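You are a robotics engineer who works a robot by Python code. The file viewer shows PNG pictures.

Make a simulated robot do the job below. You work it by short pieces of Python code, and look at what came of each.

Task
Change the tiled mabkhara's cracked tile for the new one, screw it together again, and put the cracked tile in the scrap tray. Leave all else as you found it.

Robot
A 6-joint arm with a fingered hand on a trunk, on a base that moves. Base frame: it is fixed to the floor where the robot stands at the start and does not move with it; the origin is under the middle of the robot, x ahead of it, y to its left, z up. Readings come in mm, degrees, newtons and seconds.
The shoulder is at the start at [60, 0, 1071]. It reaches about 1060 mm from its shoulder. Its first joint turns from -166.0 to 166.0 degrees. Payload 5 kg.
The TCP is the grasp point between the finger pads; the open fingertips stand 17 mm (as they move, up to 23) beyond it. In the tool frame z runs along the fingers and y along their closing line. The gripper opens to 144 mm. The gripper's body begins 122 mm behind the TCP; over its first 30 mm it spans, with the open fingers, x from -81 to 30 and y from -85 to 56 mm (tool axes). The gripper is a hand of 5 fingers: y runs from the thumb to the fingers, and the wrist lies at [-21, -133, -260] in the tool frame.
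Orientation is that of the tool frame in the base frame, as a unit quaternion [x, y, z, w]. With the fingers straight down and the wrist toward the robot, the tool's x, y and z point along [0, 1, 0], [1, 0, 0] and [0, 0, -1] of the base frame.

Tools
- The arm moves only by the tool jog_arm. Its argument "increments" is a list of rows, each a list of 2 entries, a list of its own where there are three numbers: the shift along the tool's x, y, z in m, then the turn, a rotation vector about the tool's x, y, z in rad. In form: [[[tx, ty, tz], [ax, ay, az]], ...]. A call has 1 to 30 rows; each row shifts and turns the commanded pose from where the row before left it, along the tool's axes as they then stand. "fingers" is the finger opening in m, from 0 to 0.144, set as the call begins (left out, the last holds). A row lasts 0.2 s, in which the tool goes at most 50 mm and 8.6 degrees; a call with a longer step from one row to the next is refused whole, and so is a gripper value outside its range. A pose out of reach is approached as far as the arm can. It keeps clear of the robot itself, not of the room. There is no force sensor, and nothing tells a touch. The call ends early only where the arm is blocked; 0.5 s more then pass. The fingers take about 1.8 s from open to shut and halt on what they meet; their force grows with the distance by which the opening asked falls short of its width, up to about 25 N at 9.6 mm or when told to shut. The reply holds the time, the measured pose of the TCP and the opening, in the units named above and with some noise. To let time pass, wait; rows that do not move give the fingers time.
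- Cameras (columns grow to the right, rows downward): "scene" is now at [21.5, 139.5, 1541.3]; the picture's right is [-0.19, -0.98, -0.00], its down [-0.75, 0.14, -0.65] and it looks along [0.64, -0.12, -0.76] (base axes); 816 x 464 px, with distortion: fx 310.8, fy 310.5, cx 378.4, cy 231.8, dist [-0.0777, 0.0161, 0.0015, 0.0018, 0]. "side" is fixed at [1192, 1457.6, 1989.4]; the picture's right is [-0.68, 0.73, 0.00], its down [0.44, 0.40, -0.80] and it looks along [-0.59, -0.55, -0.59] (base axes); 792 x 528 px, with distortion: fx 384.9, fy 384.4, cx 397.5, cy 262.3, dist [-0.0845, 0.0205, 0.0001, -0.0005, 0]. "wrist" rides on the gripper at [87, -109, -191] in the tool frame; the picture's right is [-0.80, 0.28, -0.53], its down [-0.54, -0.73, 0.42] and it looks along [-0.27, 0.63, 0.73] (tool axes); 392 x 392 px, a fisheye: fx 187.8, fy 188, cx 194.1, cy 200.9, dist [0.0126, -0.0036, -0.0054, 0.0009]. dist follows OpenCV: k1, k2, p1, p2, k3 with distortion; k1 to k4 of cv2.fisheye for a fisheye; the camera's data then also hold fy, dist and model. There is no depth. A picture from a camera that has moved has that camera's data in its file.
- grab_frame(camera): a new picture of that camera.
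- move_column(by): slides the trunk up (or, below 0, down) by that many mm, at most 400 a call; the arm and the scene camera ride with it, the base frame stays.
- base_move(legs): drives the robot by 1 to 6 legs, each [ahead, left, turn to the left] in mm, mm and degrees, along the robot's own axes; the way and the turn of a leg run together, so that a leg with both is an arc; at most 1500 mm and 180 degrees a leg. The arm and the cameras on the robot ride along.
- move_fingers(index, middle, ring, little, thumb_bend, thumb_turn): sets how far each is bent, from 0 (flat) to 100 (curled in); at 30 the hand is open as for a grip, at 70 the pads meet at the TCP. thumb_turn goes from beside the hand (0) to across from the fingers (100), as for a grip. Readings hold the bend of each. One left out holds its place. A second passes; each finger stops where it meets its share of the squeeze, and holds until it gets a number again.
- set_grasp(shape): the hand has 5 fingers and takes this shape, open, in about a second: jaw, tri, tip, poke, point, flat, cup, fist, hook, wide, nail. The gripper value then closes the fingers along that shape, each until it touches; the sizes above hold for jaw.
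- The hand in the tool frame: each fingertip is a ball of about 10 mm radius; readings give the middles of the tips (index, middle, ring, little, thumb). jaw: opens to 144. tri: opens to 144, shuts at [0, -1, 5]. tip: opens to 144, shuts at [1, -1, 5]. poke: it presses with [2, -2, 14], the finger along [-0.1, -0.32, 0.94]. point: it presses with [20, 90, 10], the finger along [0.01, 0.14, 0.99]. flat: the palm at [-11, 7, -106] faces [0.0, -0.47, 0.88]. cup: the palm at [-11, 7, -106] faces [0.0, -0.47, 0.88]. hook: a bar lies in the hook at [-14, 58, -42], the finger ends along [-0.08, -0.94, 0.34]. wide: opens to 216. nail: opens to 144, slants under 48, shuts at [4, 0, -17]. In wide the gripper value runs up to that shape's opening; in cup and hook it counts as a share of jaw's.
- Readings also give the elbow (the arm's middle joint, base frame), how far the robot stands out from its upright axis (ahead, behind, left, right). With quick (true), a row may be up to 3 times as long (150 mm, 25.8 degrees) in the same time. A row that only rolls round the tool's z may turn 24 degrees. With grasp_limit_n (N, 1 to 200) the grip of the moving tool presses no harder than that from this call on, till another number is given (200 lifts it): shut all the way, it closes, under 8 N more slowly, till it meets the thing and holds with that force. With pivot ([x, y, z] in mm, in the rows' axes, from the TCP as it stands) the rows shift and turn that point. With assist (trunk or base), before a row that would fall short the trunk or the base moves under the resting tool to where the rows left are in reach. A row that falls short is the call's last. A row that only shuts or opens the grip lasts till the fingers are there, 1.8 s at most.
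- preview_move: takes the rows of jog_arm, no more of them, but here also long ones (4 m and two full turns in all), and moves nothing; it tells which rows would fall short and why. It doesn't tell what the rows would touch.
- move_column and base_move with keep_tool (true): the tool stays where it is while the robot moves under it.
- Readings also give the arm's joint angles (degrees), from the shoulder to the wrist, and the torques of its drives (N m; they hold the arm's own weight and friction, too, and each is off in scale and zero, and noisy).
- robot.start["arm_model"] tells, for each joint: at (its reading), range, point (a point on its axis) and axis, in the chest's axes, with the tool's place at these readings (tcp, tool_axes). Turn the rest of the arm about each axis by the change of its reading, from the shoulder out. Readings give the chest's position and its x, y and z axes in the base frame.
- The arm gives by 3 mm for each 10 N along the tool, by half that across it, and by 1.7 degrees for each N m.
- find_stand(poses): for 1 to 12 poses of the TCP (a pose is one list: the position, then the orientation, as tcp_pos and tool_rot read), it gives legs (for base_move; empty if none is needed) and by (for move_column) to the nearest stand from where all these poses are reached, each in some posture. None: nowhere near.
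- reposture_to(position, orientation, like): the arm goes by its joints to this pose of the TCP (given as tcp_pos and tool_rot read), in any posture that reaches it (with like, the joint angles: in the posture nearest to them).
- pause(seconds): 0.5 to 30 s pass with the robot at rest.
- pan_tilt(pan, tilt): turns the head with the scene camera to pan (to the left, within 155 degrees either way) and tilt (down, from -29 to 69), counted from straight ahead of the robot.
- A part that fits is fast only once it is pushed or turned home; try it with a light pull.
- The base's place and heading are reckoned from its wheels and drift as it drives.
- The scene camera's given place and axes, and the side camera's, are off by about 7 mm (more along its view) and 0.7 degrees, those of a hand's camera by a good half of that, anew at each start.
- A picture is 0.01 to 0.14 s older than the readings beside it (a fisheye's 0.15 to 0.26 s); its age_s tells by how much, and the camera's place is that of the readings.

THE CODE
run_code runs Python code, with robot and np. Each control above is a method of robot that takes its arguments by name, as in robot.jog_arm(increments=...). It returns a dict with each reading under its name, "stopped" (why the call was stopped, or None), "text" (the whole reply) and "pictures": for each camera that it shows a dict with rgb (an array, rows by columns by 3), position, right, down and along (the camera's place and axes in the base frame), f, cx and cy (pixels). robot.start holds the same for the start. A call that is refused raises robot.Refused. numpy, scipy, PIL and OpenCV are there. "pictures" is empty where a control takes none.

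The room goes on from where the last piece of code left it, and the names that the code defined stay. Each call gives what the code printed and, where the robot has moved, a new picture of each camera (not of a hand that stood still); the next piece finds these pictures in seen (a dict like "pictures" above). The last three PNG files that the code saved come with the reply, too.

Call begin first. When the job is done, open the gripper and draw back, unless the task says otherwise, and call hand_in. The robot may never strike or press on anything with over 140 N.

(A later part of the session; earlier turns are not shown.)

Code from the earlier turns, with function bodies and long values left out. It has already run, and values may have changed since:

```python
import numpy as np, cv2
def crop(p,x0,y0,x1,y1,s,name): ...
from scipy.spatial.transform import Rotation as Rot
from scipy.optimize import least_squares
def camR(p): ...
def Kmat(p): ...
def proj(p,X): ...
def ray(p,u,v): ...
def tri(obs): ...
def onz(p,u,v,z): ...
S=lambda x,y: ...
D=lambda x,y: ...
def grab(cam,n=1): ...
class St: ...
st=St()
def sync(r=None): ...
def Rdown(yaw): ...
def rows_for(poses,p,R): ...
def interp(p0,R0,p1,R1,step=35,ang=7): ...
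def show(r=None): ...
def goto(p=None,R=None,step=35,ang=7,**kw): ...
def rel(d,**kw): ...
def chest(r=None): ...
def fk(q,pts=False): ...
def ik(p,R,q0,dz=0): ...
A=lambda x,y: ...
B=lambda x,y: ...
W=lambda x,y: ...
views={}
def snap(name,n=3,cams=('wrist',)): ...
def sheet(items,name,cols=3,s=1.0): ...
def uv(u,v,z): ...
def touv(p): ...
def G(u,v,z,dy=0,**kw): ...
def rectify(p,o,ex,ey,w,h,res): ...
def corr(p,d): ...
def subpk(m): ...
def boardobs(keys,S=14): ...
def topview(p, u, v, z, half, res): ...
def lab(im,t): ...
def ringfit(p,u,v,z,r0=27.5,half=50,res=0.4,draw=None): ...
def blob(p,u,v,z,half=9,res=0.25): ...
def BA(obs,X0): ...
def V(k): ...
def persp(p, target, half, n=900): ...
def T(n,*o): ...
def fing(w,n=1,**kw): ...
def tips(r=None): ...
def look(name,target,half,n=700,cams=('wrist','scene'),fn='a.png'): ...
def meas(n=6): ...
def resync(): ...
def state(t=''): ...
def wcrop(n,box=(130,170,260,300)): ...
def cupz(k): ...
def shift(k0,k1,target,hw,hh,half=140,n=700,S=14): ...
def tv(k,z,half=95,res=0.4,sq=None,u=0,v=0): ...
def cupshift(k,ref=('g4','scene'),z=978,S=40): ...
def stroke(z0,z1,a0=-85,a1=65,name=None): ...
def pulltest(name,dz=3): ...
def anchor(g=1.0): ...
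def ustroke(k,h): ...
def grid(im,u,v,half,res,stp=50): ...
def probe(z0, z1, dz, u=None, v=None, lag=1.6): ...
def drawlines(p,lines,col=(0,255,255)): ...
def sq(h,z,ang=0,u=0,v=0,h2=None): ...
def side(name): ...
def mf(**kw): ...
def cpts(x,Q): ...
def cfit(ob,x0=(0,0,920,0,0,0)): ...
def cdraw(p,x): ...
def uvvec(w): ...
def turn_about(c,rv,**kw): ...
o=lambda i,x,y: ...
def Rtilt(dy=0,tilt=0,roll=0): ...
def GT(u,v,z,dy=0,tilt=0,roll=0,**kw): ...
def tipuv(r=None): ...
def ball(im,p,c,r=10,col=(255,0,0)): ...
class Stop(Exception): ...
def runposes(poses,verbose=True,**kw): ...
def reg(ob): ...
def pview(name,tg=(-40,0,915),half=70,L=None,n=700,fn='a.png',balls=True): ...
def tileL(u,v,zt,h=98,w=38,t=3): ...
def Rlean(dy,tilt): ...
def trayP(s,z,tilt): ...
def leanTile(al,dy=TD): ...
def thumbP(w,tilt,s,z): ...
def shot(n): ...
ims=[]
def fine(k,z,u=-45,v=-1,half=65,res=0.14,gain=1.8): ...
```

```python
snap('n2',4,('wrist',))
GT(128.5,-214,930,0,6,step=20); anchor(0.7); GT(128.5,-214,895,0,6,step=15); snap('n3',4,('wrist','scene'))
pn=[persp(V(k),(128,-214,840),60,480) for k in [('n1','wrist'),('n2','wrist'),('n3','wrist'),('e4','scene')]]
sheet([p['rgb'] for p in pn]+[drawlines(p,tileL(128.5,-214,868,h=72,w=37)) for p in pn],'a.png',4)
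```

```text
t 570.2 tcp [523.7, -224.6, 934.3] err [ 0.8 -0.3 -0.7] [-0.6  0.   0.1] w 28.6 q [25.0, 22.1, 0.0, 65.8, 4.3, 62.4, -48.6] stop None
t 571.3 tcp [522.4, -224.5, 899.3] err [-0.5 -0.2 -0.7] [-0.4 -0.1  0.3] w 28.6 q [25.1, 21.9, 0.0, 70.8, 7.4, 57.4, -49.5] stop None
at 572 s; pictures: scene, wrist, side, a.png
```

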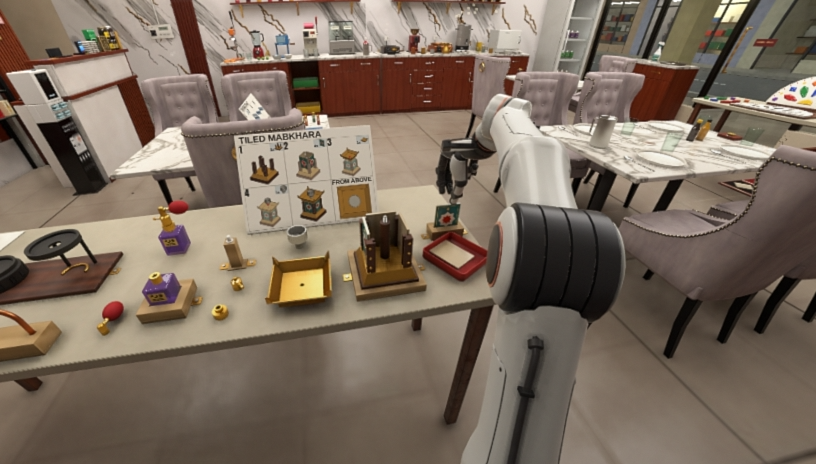

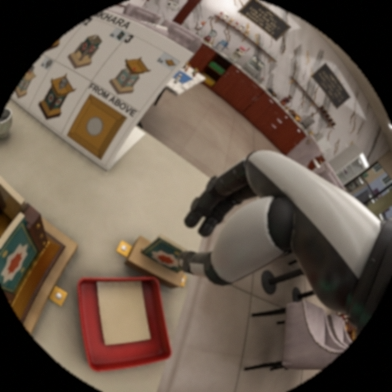

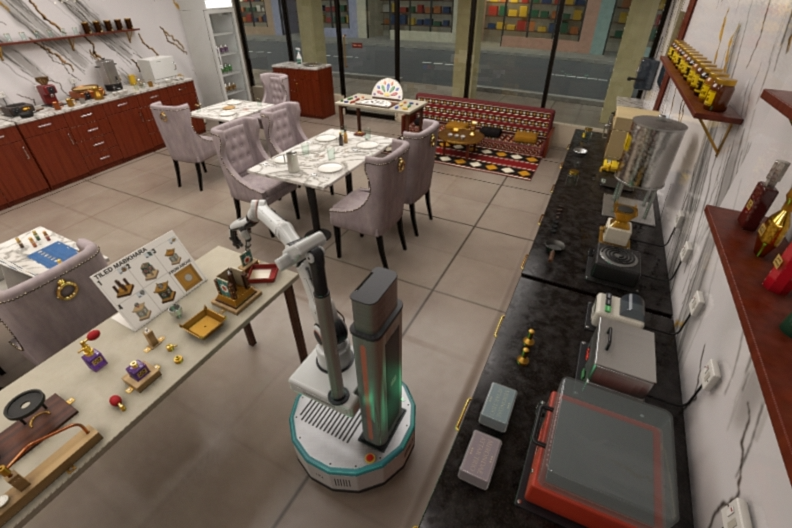

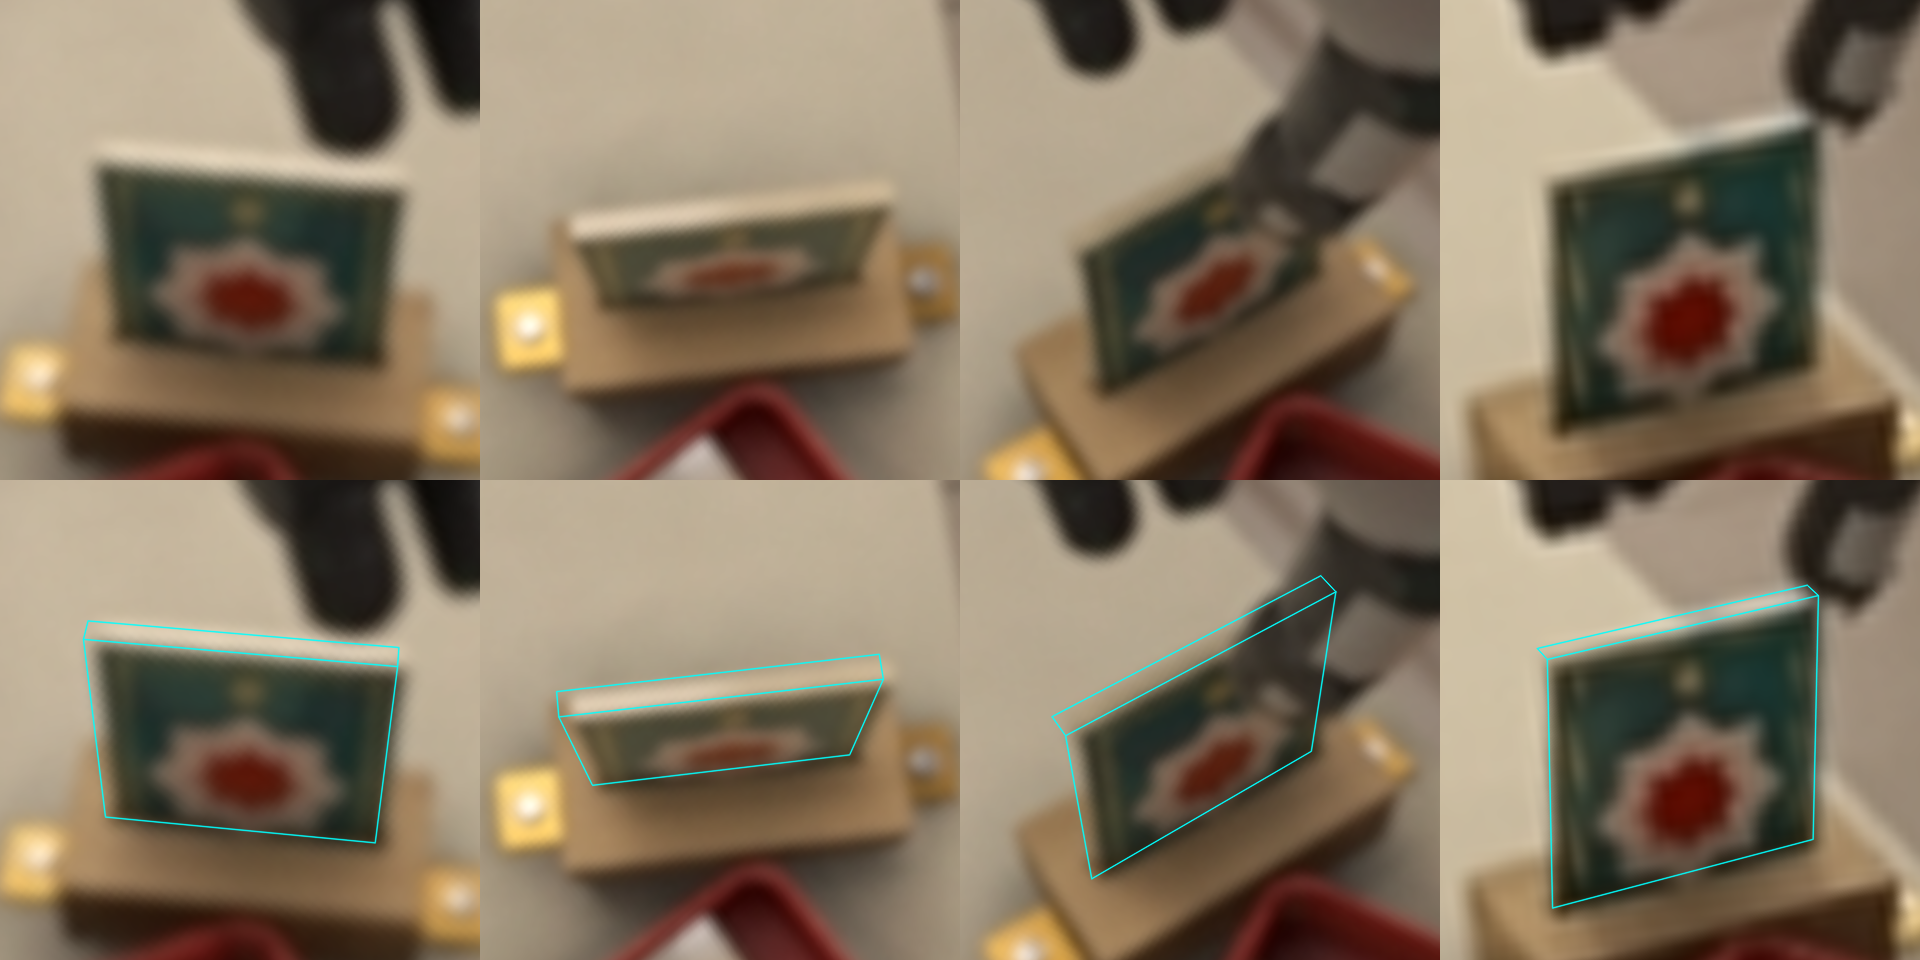

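```python
fing(22,2); GT(129.4,-216,875,0,6,step=8); anchor(0.5); GT(129.4,-216,856,0,6,step=5); print(tipuv())
fing(0,1,grasp_limit_n=22); st.r=robot.pause(seconds=1); tips(); print(tipuv())
GT(129.4,-216,872,0,6,step=3); print(st.r['joint torques']); GT(129.4,-216,915,0,6,step=5); tips(); print(tipuv())
snap('n4',4,('wrist','scene'))
pview('n4',(128,-216,870),80,tileL(128.3,-216,926,w=37),n=800,balls=False)
```

```text
t 573.4 tcp [520.1, -225.4, 879.9] err [-1.1  0.3 -0.1] [ 0.4 -0.2  0.3] w 21.6 q [25.2, 22.6, 0.0, 72.3, 8.5, 55.6, -50.0] stop None
t 574.5 tcp [520.6, -225.5, 861.7] err [-0.6  0.2  0.7] [-0.1 -0.   0.5] w 21.6 q [25.2, 22.3, 0.0, 75.5, 10.9, 52.0, -50.8] stop None
[[ 149.9 -204.   858.5]
 [ 150.5 -228.4  857.2]
 [ 107.2 -216.2  854.1]]
tri 0.2 [69.0, 69.0, 100.0, 100.0, 70.0, 100.0] [[12.2, 11.9, 5.2], [-12.5, 10.4, 6.2], [-36.1, -8.3, -91.4], [-52.2, -8.0, -99.8], [0.0, -10.0, 4.0]]
[[ 140.6 -204.   857.8]
 [ 139.4 -228.8  856.7]
 [ 118.8 -216.4  856.8]]
t 578.3 tcp [519.2, -225.4, 877.2] err [-2.   0.3  0.2] [-0.   0.1  0.5] w 0.2 q [25.2, 22.2, 0.0, 73.3, 9.2, 54.5, -50.2] stop None
[-0.28, -30.8, -0.53, -18.52, 1.49, -1.55, 0.2]
t 580.5 tcp [520.5, -225.7, 920.9] err [-0.7 -0.   0.9] [-0.1  0.1  0.4] w 0.0 q [25.2, 22.7, 0.0, 66.6, 5.1, 61.3, -49.1] stop None
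tri 0.0 [69.0, 70.0, 100.0, 100.0, 70.0, 100.0] [[12.2, 11.9, 5.2], [-12.4, 10.6, 5.5], [-36.1, -5.7, -93.4], [-52.2, -8.0, -99.8], [0.0, -10.0, 4.0]]
[[ 141.  -204.4  917. ]
 [ 139.9 -229.   916.6]
 [ 119.2 -216.7  915.9]]
at 581 s; pictures: scene, wrist, side, a.png
```

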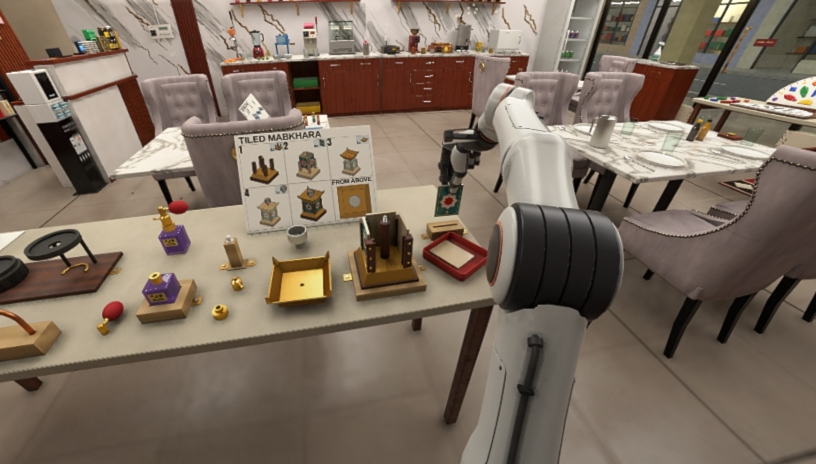

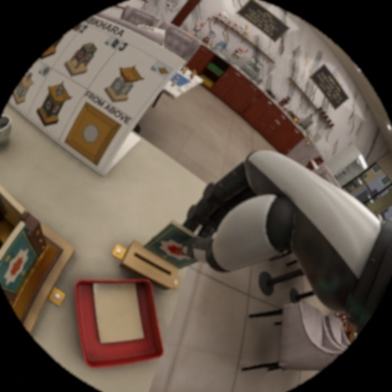

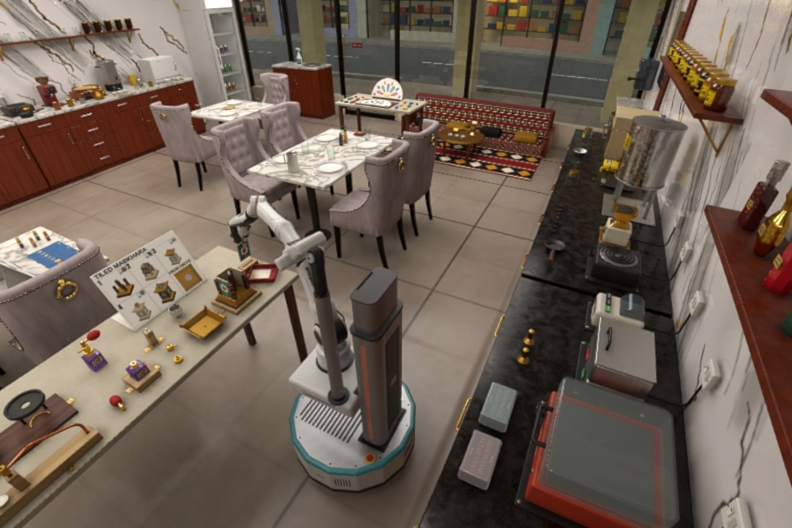

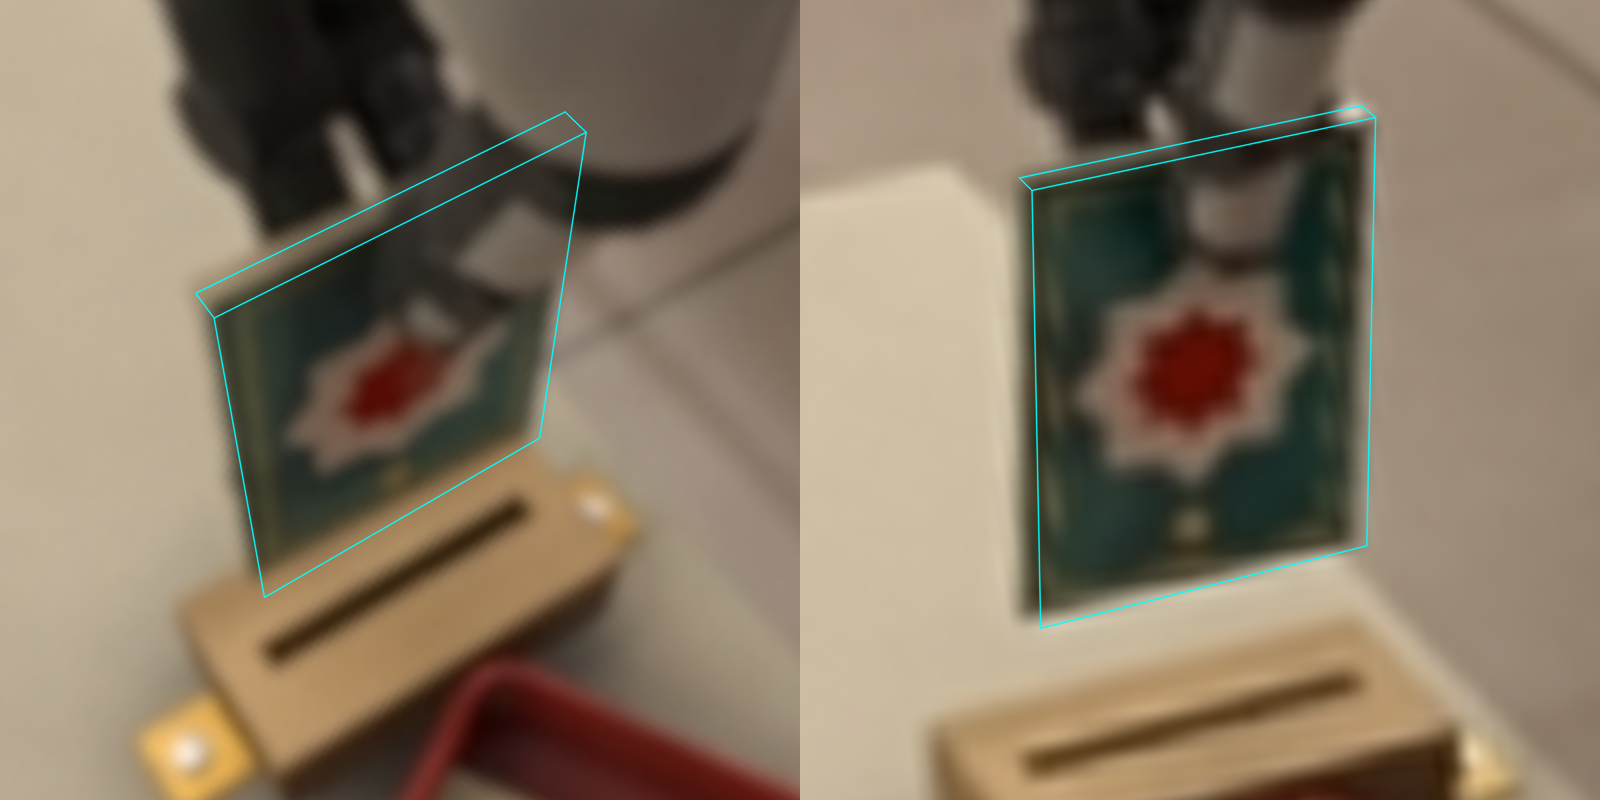

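```python
GT(129.4,-216,1000,0,6,step=15); GT(-40,-120,1050,0,6,step=18); anchor(0.5)
POS={}
def snap2(n,N=6):
    snap(n,N,('wrist','scene')); POS[n]=(np.array(st.r['tcp_pos']),Rot.from_quat(st.r['tool_rot']))
def GL(u,v,z,dy,tilt,**kw):
    R=Rlean(dy,tilt); return goto(uv(u,v,z)-R.apply([0,0,5]),R,**kw)
GL(-60,-20,1050,0,6,step=18); snap2('k0')
GL(-60,-20,1050,35,6,ang=5); snap2('k1')
GL(-60,-20,1050,73,6,ang=5); snap2('k2')
GL(-60,-20,1050,0,6,ang=5); snap2('k3')
sheet([persp(V((n,c)),(-60,-20,1010),70,480)['rgb'] for c in ['scene','wrist'] for n in ['k0','k1','k2','k3']],'a.png',4)
```

```text
t 582.7 tcp [520.8, -226.1, 1004.9] err [-0.4 -0.4 -0.1] [-0.   0.1  0.4] w 0.8 q [25.1, 27.0, 0.0, 48.1, -3.3, 77.6, -48.7] stop None
t 586.0 tcp [570.2, -38.0, 1055.1] err [-0.8 -0.5  0.1] [-0.1  0.1  0.4] w 0.4 q [23.0, -6.4, 0.0, 83.1, -3.6, 75.1, -46.2] stop None
t 587.6 tcp [664.1, 6.4, 1055.9] err [ 1.4 -0.9  0.9] [-0.3  0.2  0.2] w 0.4 q [8.4, -13.8, 0.0, 90.0, -13.5, 71.8, -29.3] stop None
t 590.0 tcp [662.2, 8.3, 1053.9] err [-0.2  1.2 -1.1] [-0.1  0.1 -0.3] w 0.4 q [19.9, -4.2, 0.0, 80.7, 6.9, 92.5, -81.7] stop None
t 592.7 tcp [662.4, 8.3, 1053.8] err [ 0.1  1.5 -1.2] [ 0.1  0.2 -0.3] w 0.0 q [21.8, 14.5, 0.0, 58.6, -4.3, 133.1, -130.3] stop None
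t 596.9 tcp [662.2, 8.4, 1054.1] err [-0.5  1.1 -0.9] [-0.   0.2  0. ] w 0.0 q [8.3, -13.8, 0.0, 89.9, -13.9, 72.1, -29.0] stop None
at 597 s; pictures: scene, wrist, side, a.png
```

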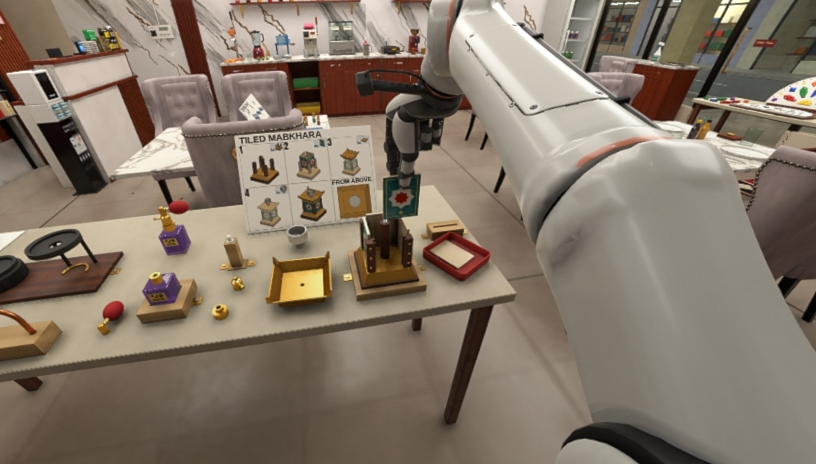

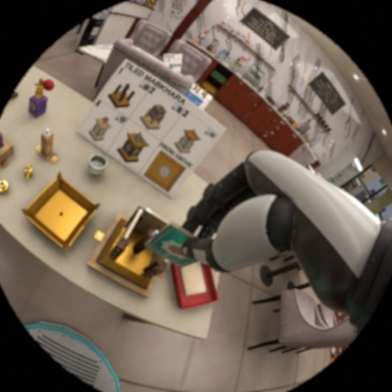

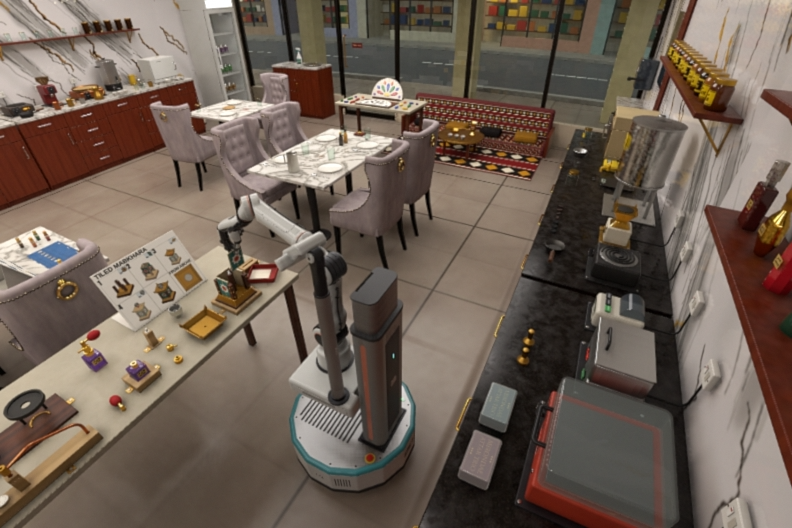

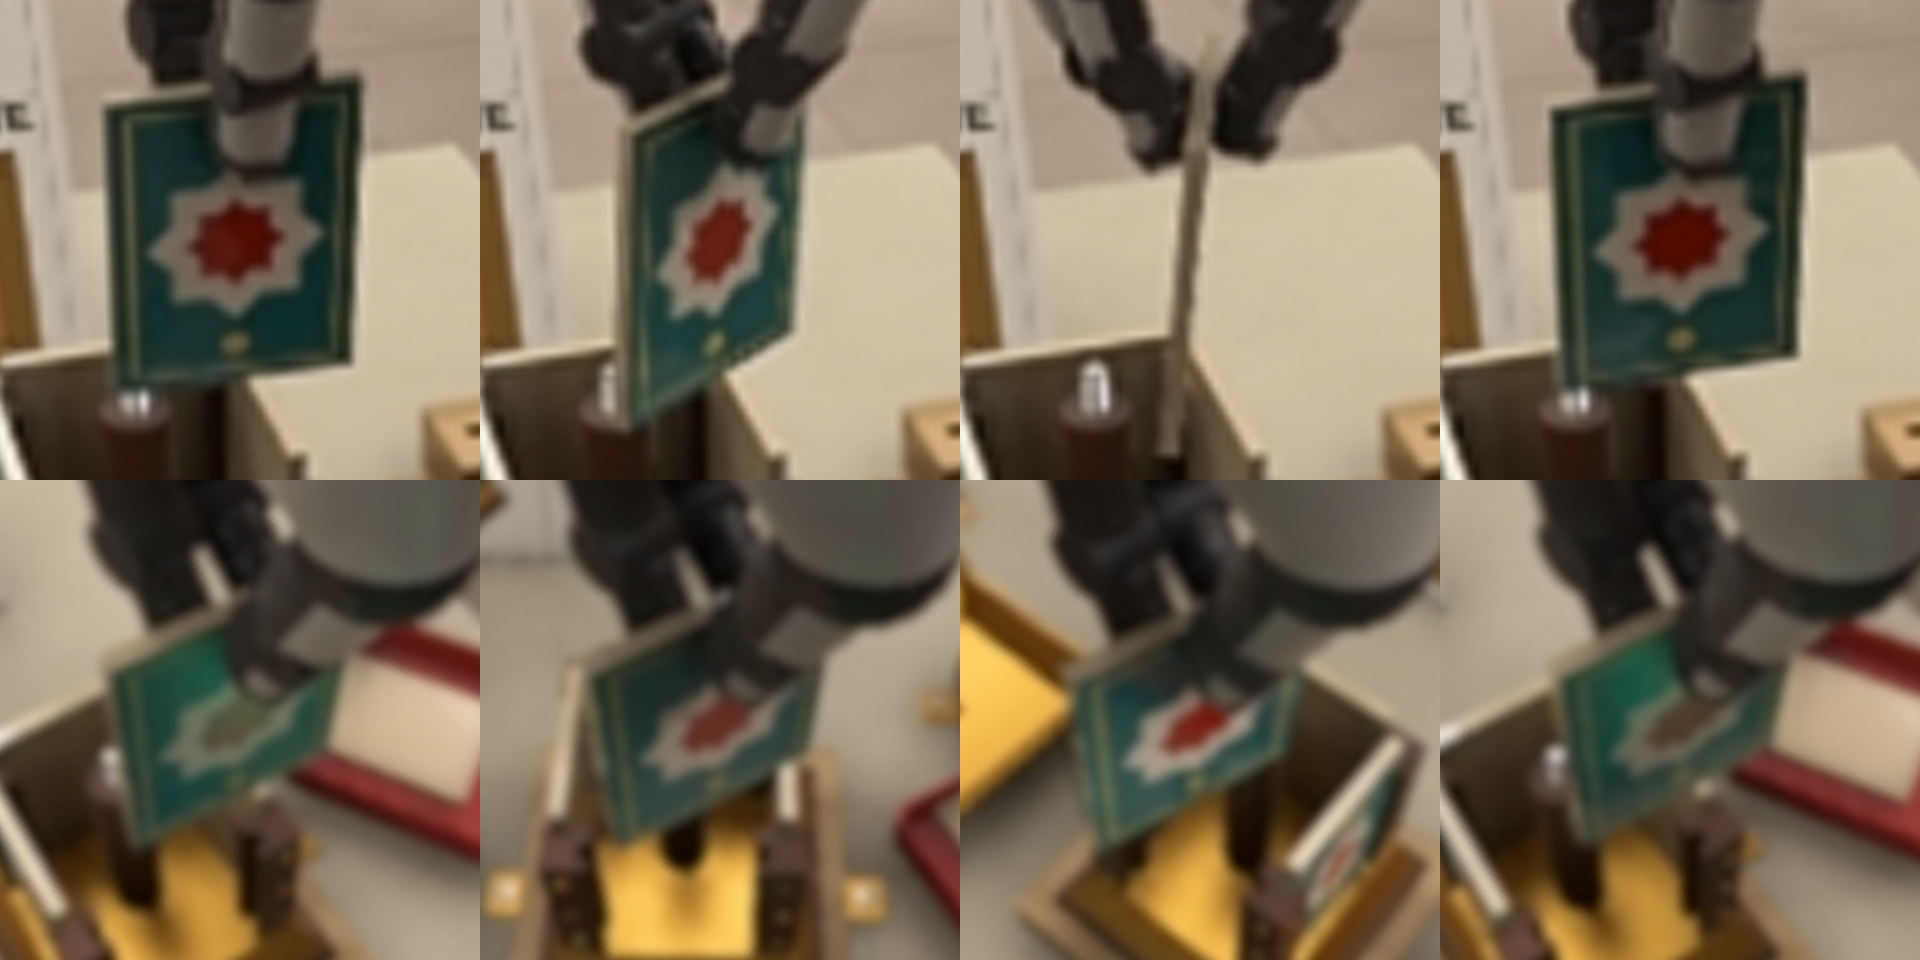

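```python
# tile frame: origin centre of the tile, axes = tool axes at zero rotation (x left, y back, z down); front face y=-3
TH=48.; TW=37.
def tile_w(n,x,Q):
    p,R=POS[n]; return p+R.apply(Rot.from_rotvec(np.radians(x[3:6])).apply(np.array(Q,float))+x[:3])
pk={(n,c):persp(V((n,c)),(-60,-20,1010),70,480) for c in ['scene','wrist'] for n in ['k0','k1','k2','k3']}
TL,TR,BL,BR=(1,-1),(-1,-1),(1,1),(-1,1)
ob=[('k0','scene',TL,106,107),('k0','scene',TR,362,77),('k0','scene',BL,114,392),('k0','scene',BR,354,360),
('k1','scene',TL,632-480,135),('k1','scene',BL,630-480,430),('k1','scene',BR,796-480,330),
('k2','scene',TL,1203-960,150),('k2','scene',BL,1178-960,458),
('k2','wrist',TL,1076-960,684-480),('k2','wrist',BL,1103-960,851-480),('k2','wrist',BR,1290-960,748-480),
('k1','wrist',TL,590-480,682-480),('k1','wrist',BL,618-480,849-480),('k1','wrist',BR,808-480,748-480)]
def f(x): return np.concatenate([proj(pk[(n,c)],tile_w(n,x,[(s[0]*x[6],-3,s[1]*x[7])]))[0]-[a,b] for n,c,s,a,b in ob])
s=least_squares(f,[0,0,42,0,0,0,37,48],loss='soft_l1',f_scale=2); xt=s.x; print(xt,s.fun.round(0))
RES=0.4; gx,gz=np.meshgrid(np.arange(-110,111)*-RES,np.arange(-135,136)*RES)
GQ=np.c_[gx.ravel(),np.full(gx.size,-3.),gz.ravel()]
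def tileimg(n,c,x):
    p=V((n,c)); q=proj(p,tile_w(n,x,GQ)).reshape(gx.shape+(2,)).astype(np.float32); return cv2.remap(p['rgb'].astype(np.float32),q[...,0],q[...,1],cv2.INTER_CUBIC)
u8=lambda a:np.clip(a,0,255).astype(np.uint8)
sheet([u8(tileimg(n,c,xt)*1.4) for c in ['scene','wrist'] for n in ['k0','k1','k2','k3']],'a.png',4,1.8)
```

```text
[-0.8 -0.9 44.8  1.6 -1.4  2.9 37.1 49.2] [ -0.  -4.   2.  -5.   4.  -5.   1.  -7.   5.   6.  -0.   3.  -2.   1.  -0.   4.  -0.  -2. -10.  -2.  -7.  -1.  -4.   3.   1.   2.   2.   2.   1.
   3.]
at 597 s; pictures: a.png
```

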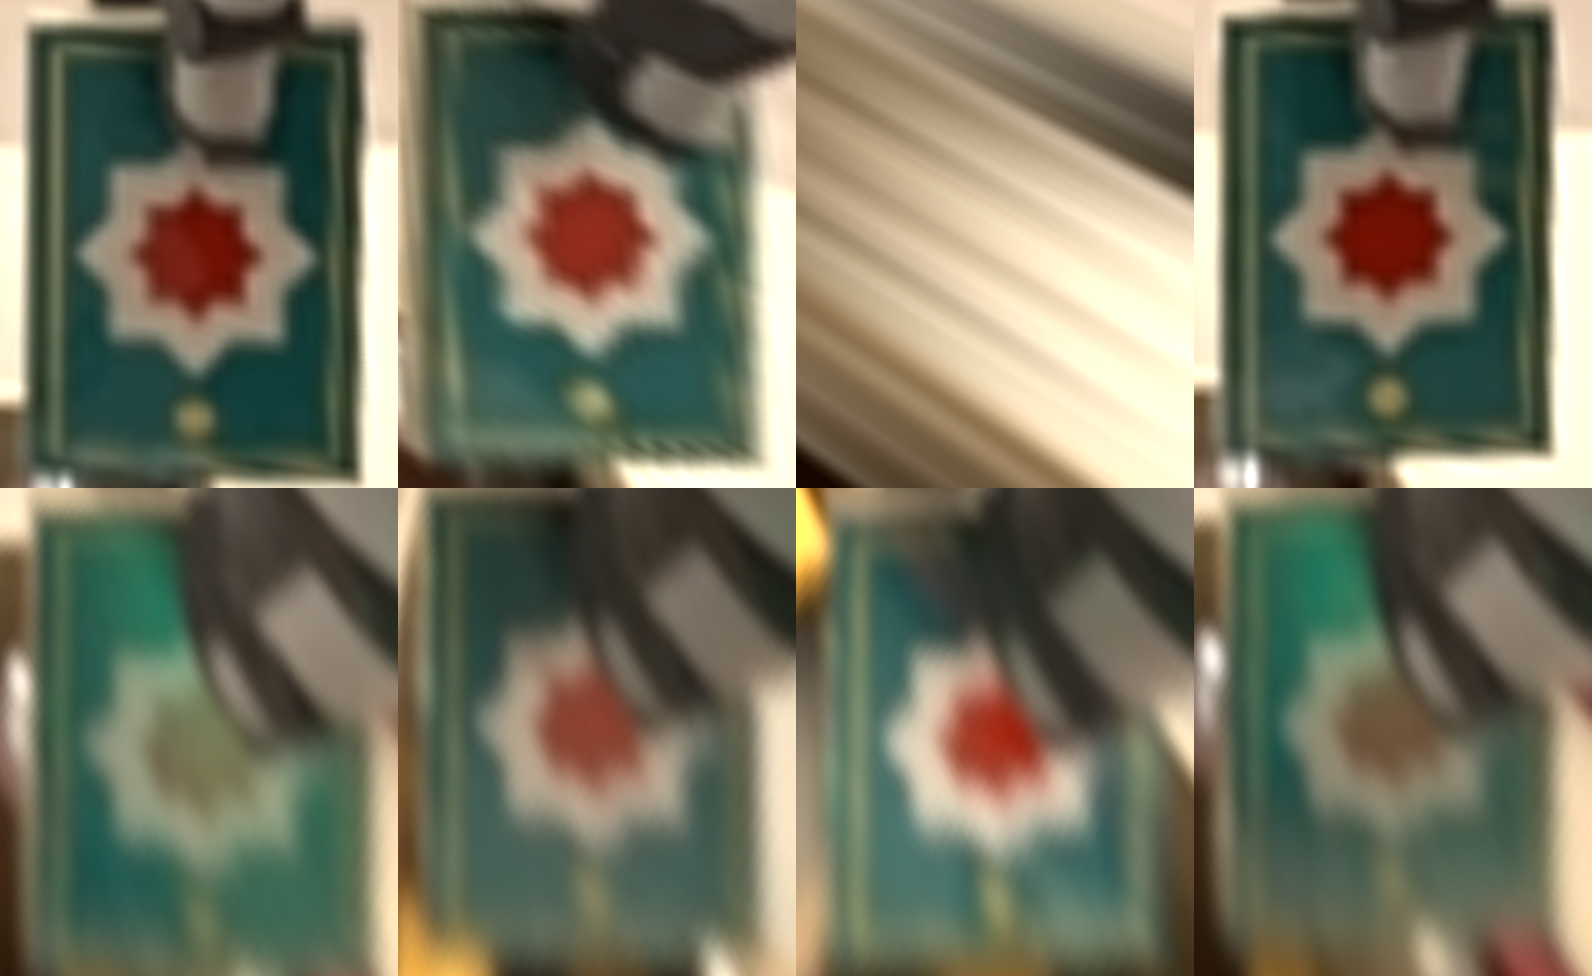

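```python
def Rfull(dy,tilt,roll): return Rdown(st.yaw+dy)*Rot.from_rotvec([-np.radians(tilt),0,0])*Rot.from_rotvec([0,np.radians(roll),0])
def GF(u,v,z,dy,tilt,roll,**kw):
    R=Rfull(dy,tilt,roll); return goto(uv(u,v,z)-R.apply([0,0,5]),R,**kw)
GF(-47,-1,1015,2.5,1,1,step=10,ang=2)
ims=[]
for i in range(4):
    robot.pause(seconds=4); snap2('cre%d'%i,4); st.r=robot.pause(seconds=.5); tips()
    ims.append(views[('cre%d'%i,'wrist')]['rgb'][215:285,135:215])
def wshift(a,b,box,S=4,up=4):
    x0,y0,x1,y1=box; g=lambda k:cv2.resize(views[(k,'wrist')]['rgb'].astype(np.float32),None,fx=up,fy=up,interpolation=cv2.INTER_CUBIC)
    m=cv2.matchTemplate(g(b)[(y0-S)*up:(y1+S)*up,(x0-S)*up:(x1+S)*up],g(a)[y0*up:y1*up,x0*up:x1*up],cv2.TM_CCOEFF_NORMED); s=subpk(m)
    return None if s is None else (round(s[0]/up-S,2),round(s[1]/up-S,2),round(float(s[2]),2))
for n in ['n4','k0','k1','k2','k3','cre1','cre2','cre3']: print(n,wshift('cre0',n,(156,236,178,252)))
sheet(ims,'a.png',4,6)
```

```text
t 598.8 tcp [683.5, -0.8, 1020.2] err [-0.9  0.1  0.2] [ 0.1  0.2 -0.1] w 0.0 q [6.3, -9.4, 0.0, 89.2, -13.9, 73.9, -29.8] stop None
tri 0.0 [70.0, 70.0, 100.0, 100.0, 70.0, 100.0] [[12.0, 10.9, 4.9], [-10.4, 10.1, 4.1], [-36.1, -5.7, -93.4], [-52.2, -8.0, -99.8], [1.3, -11.2, 5.4]]
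tri 0.0 [69.0, 70.0, 100.0, 100.0, 70.0, 100.0] [[12.1, 10.7, 6.6], [-10.8, 9.4, 4.4], [-36.1, -5.7, -93.4], [-52.2, -8.0, -99.8], [1.3, -11.2, 5.4]]
tri 0.0 [69.0, 70.0, 100.0, 100.0, 70.0, 100.0] [[13.5, 11.1, 5.8], [-10.9, 9.9, 4.7], [-36.1, -5.7, -93.4], [-52.2, -8.0, -99.8], [1.3, -11.2, 5.4]]
tri 0.0 [69.0, 70.0, 100.0, 100.0, 70.0, 100.0] [[13.5, 11.1, 5.8], [-14.2, 9.2, 4.8], [-36.1, -5.7, -93.4], [-52.2, -8.0, -99.8], [0.0, -11.5, 5.8]]
n4 (np.float64(-0.58), np.float64(0.71), 0.84)
k0 (np.float64(0.36), np.float64(0.18), 0.95)
k1 (np.float64(0.01), np.float64(0.43), 0.91)
k2 (np.float64(0.15), np.float64(0.55), 0.87)
k3 (np.float64(0.49), np.float64(0.56), 0.96)
cre1 (np.float64(0.46), np.float64(0.16), 0.99)
cre2 (np.float64(0.37), np.float64(0.15), 0.99)
cre3 (np.float64(0.38), np.float64(0.21), 0.99)
at 619 s; pictures: scene, wrist, side, a.png
```

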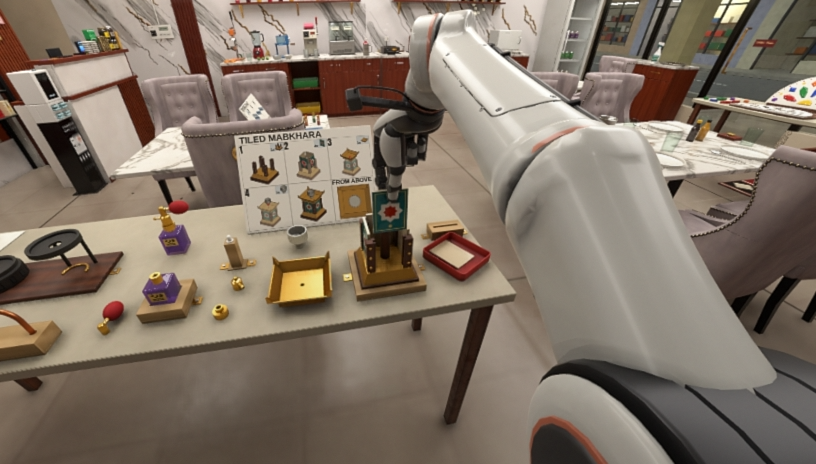

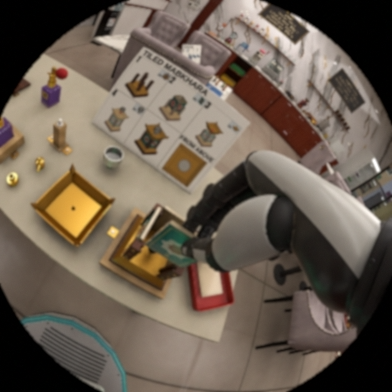

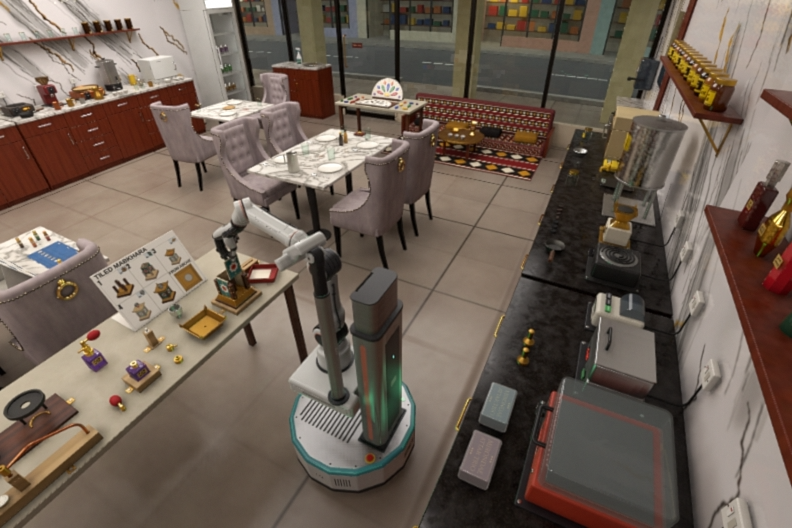

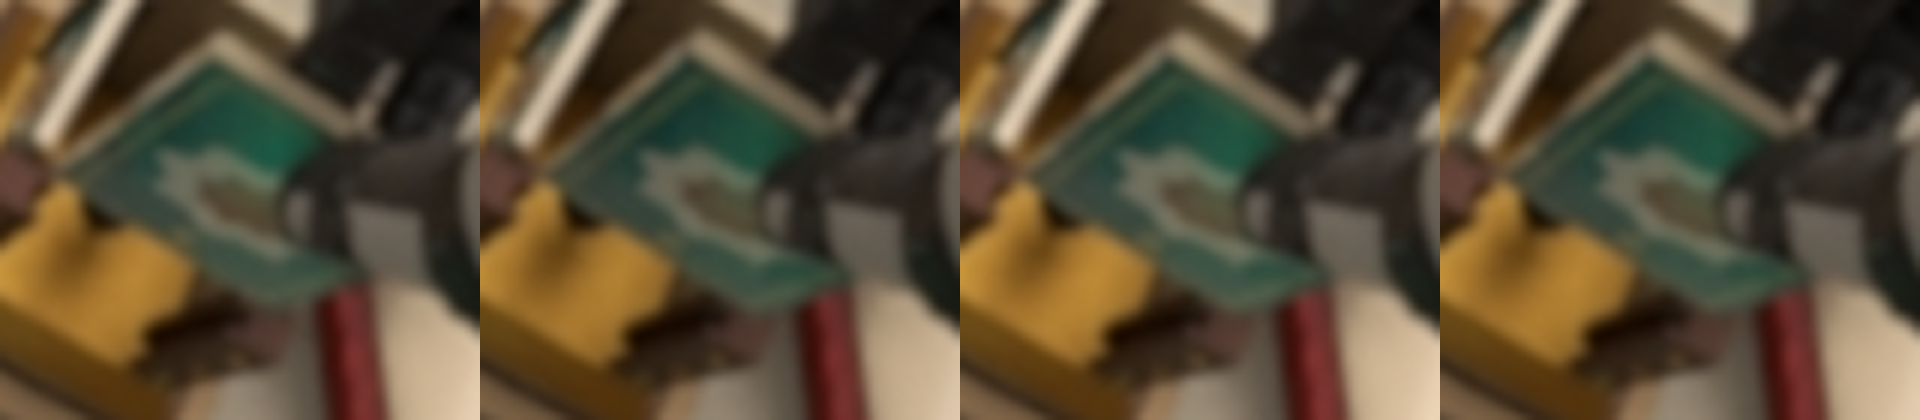

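```python
cur=dict(u=-47,v=-1,z=994,dy=2.5,tilt=1,roll=1)
def GC(**kw):
    opt={k:kw.pop(k) for k in list(kw) if k not in cur}; cur.update(kw); opt.setdefault('step',3); opt.setdefault('ang',1); opt.setdefault('verbose',False)
    return GF(*[cur[k] for k in ['u','v','z','dy','tilt','roll']],**opt)
GC(); snap2('i0')
def gam(im,g=1.7): return np.clip(255*(im/255.)**(1/g),0,255).astype(np.uint8)
def postL(u0=-47.2,v0=-1.1,z=901):
    L=[]
    for s in (1,-1): L.append([(u0+a,v0+s*b,z) for a,b in [(-7.5,52.5),(-7.5,32.5),(-3.6,32.5),(-3.6,37.6),(3.6,37.6),(3.6,32.5),(10,32.5)]])
    return L
def iview(n,L=True):
    ps=[persp(V((n,c)),(-47,-1,905),62,930) for c in ['wrist','scene']]
    for p in ps: p['rgb']=gam(p['rgb'])
    sheet([p['rgb'][130:800] for p in ps]+[drawlines(p,postL())[130:800] for p in ps],'a.png',2); return ps
ps=iview('i0'); print(touv(st.r['tcp_pos']))
```

```text
[-47.8  -0.1 997.9]
at 621 s; pictures: scene, wrist, side, a.png
```

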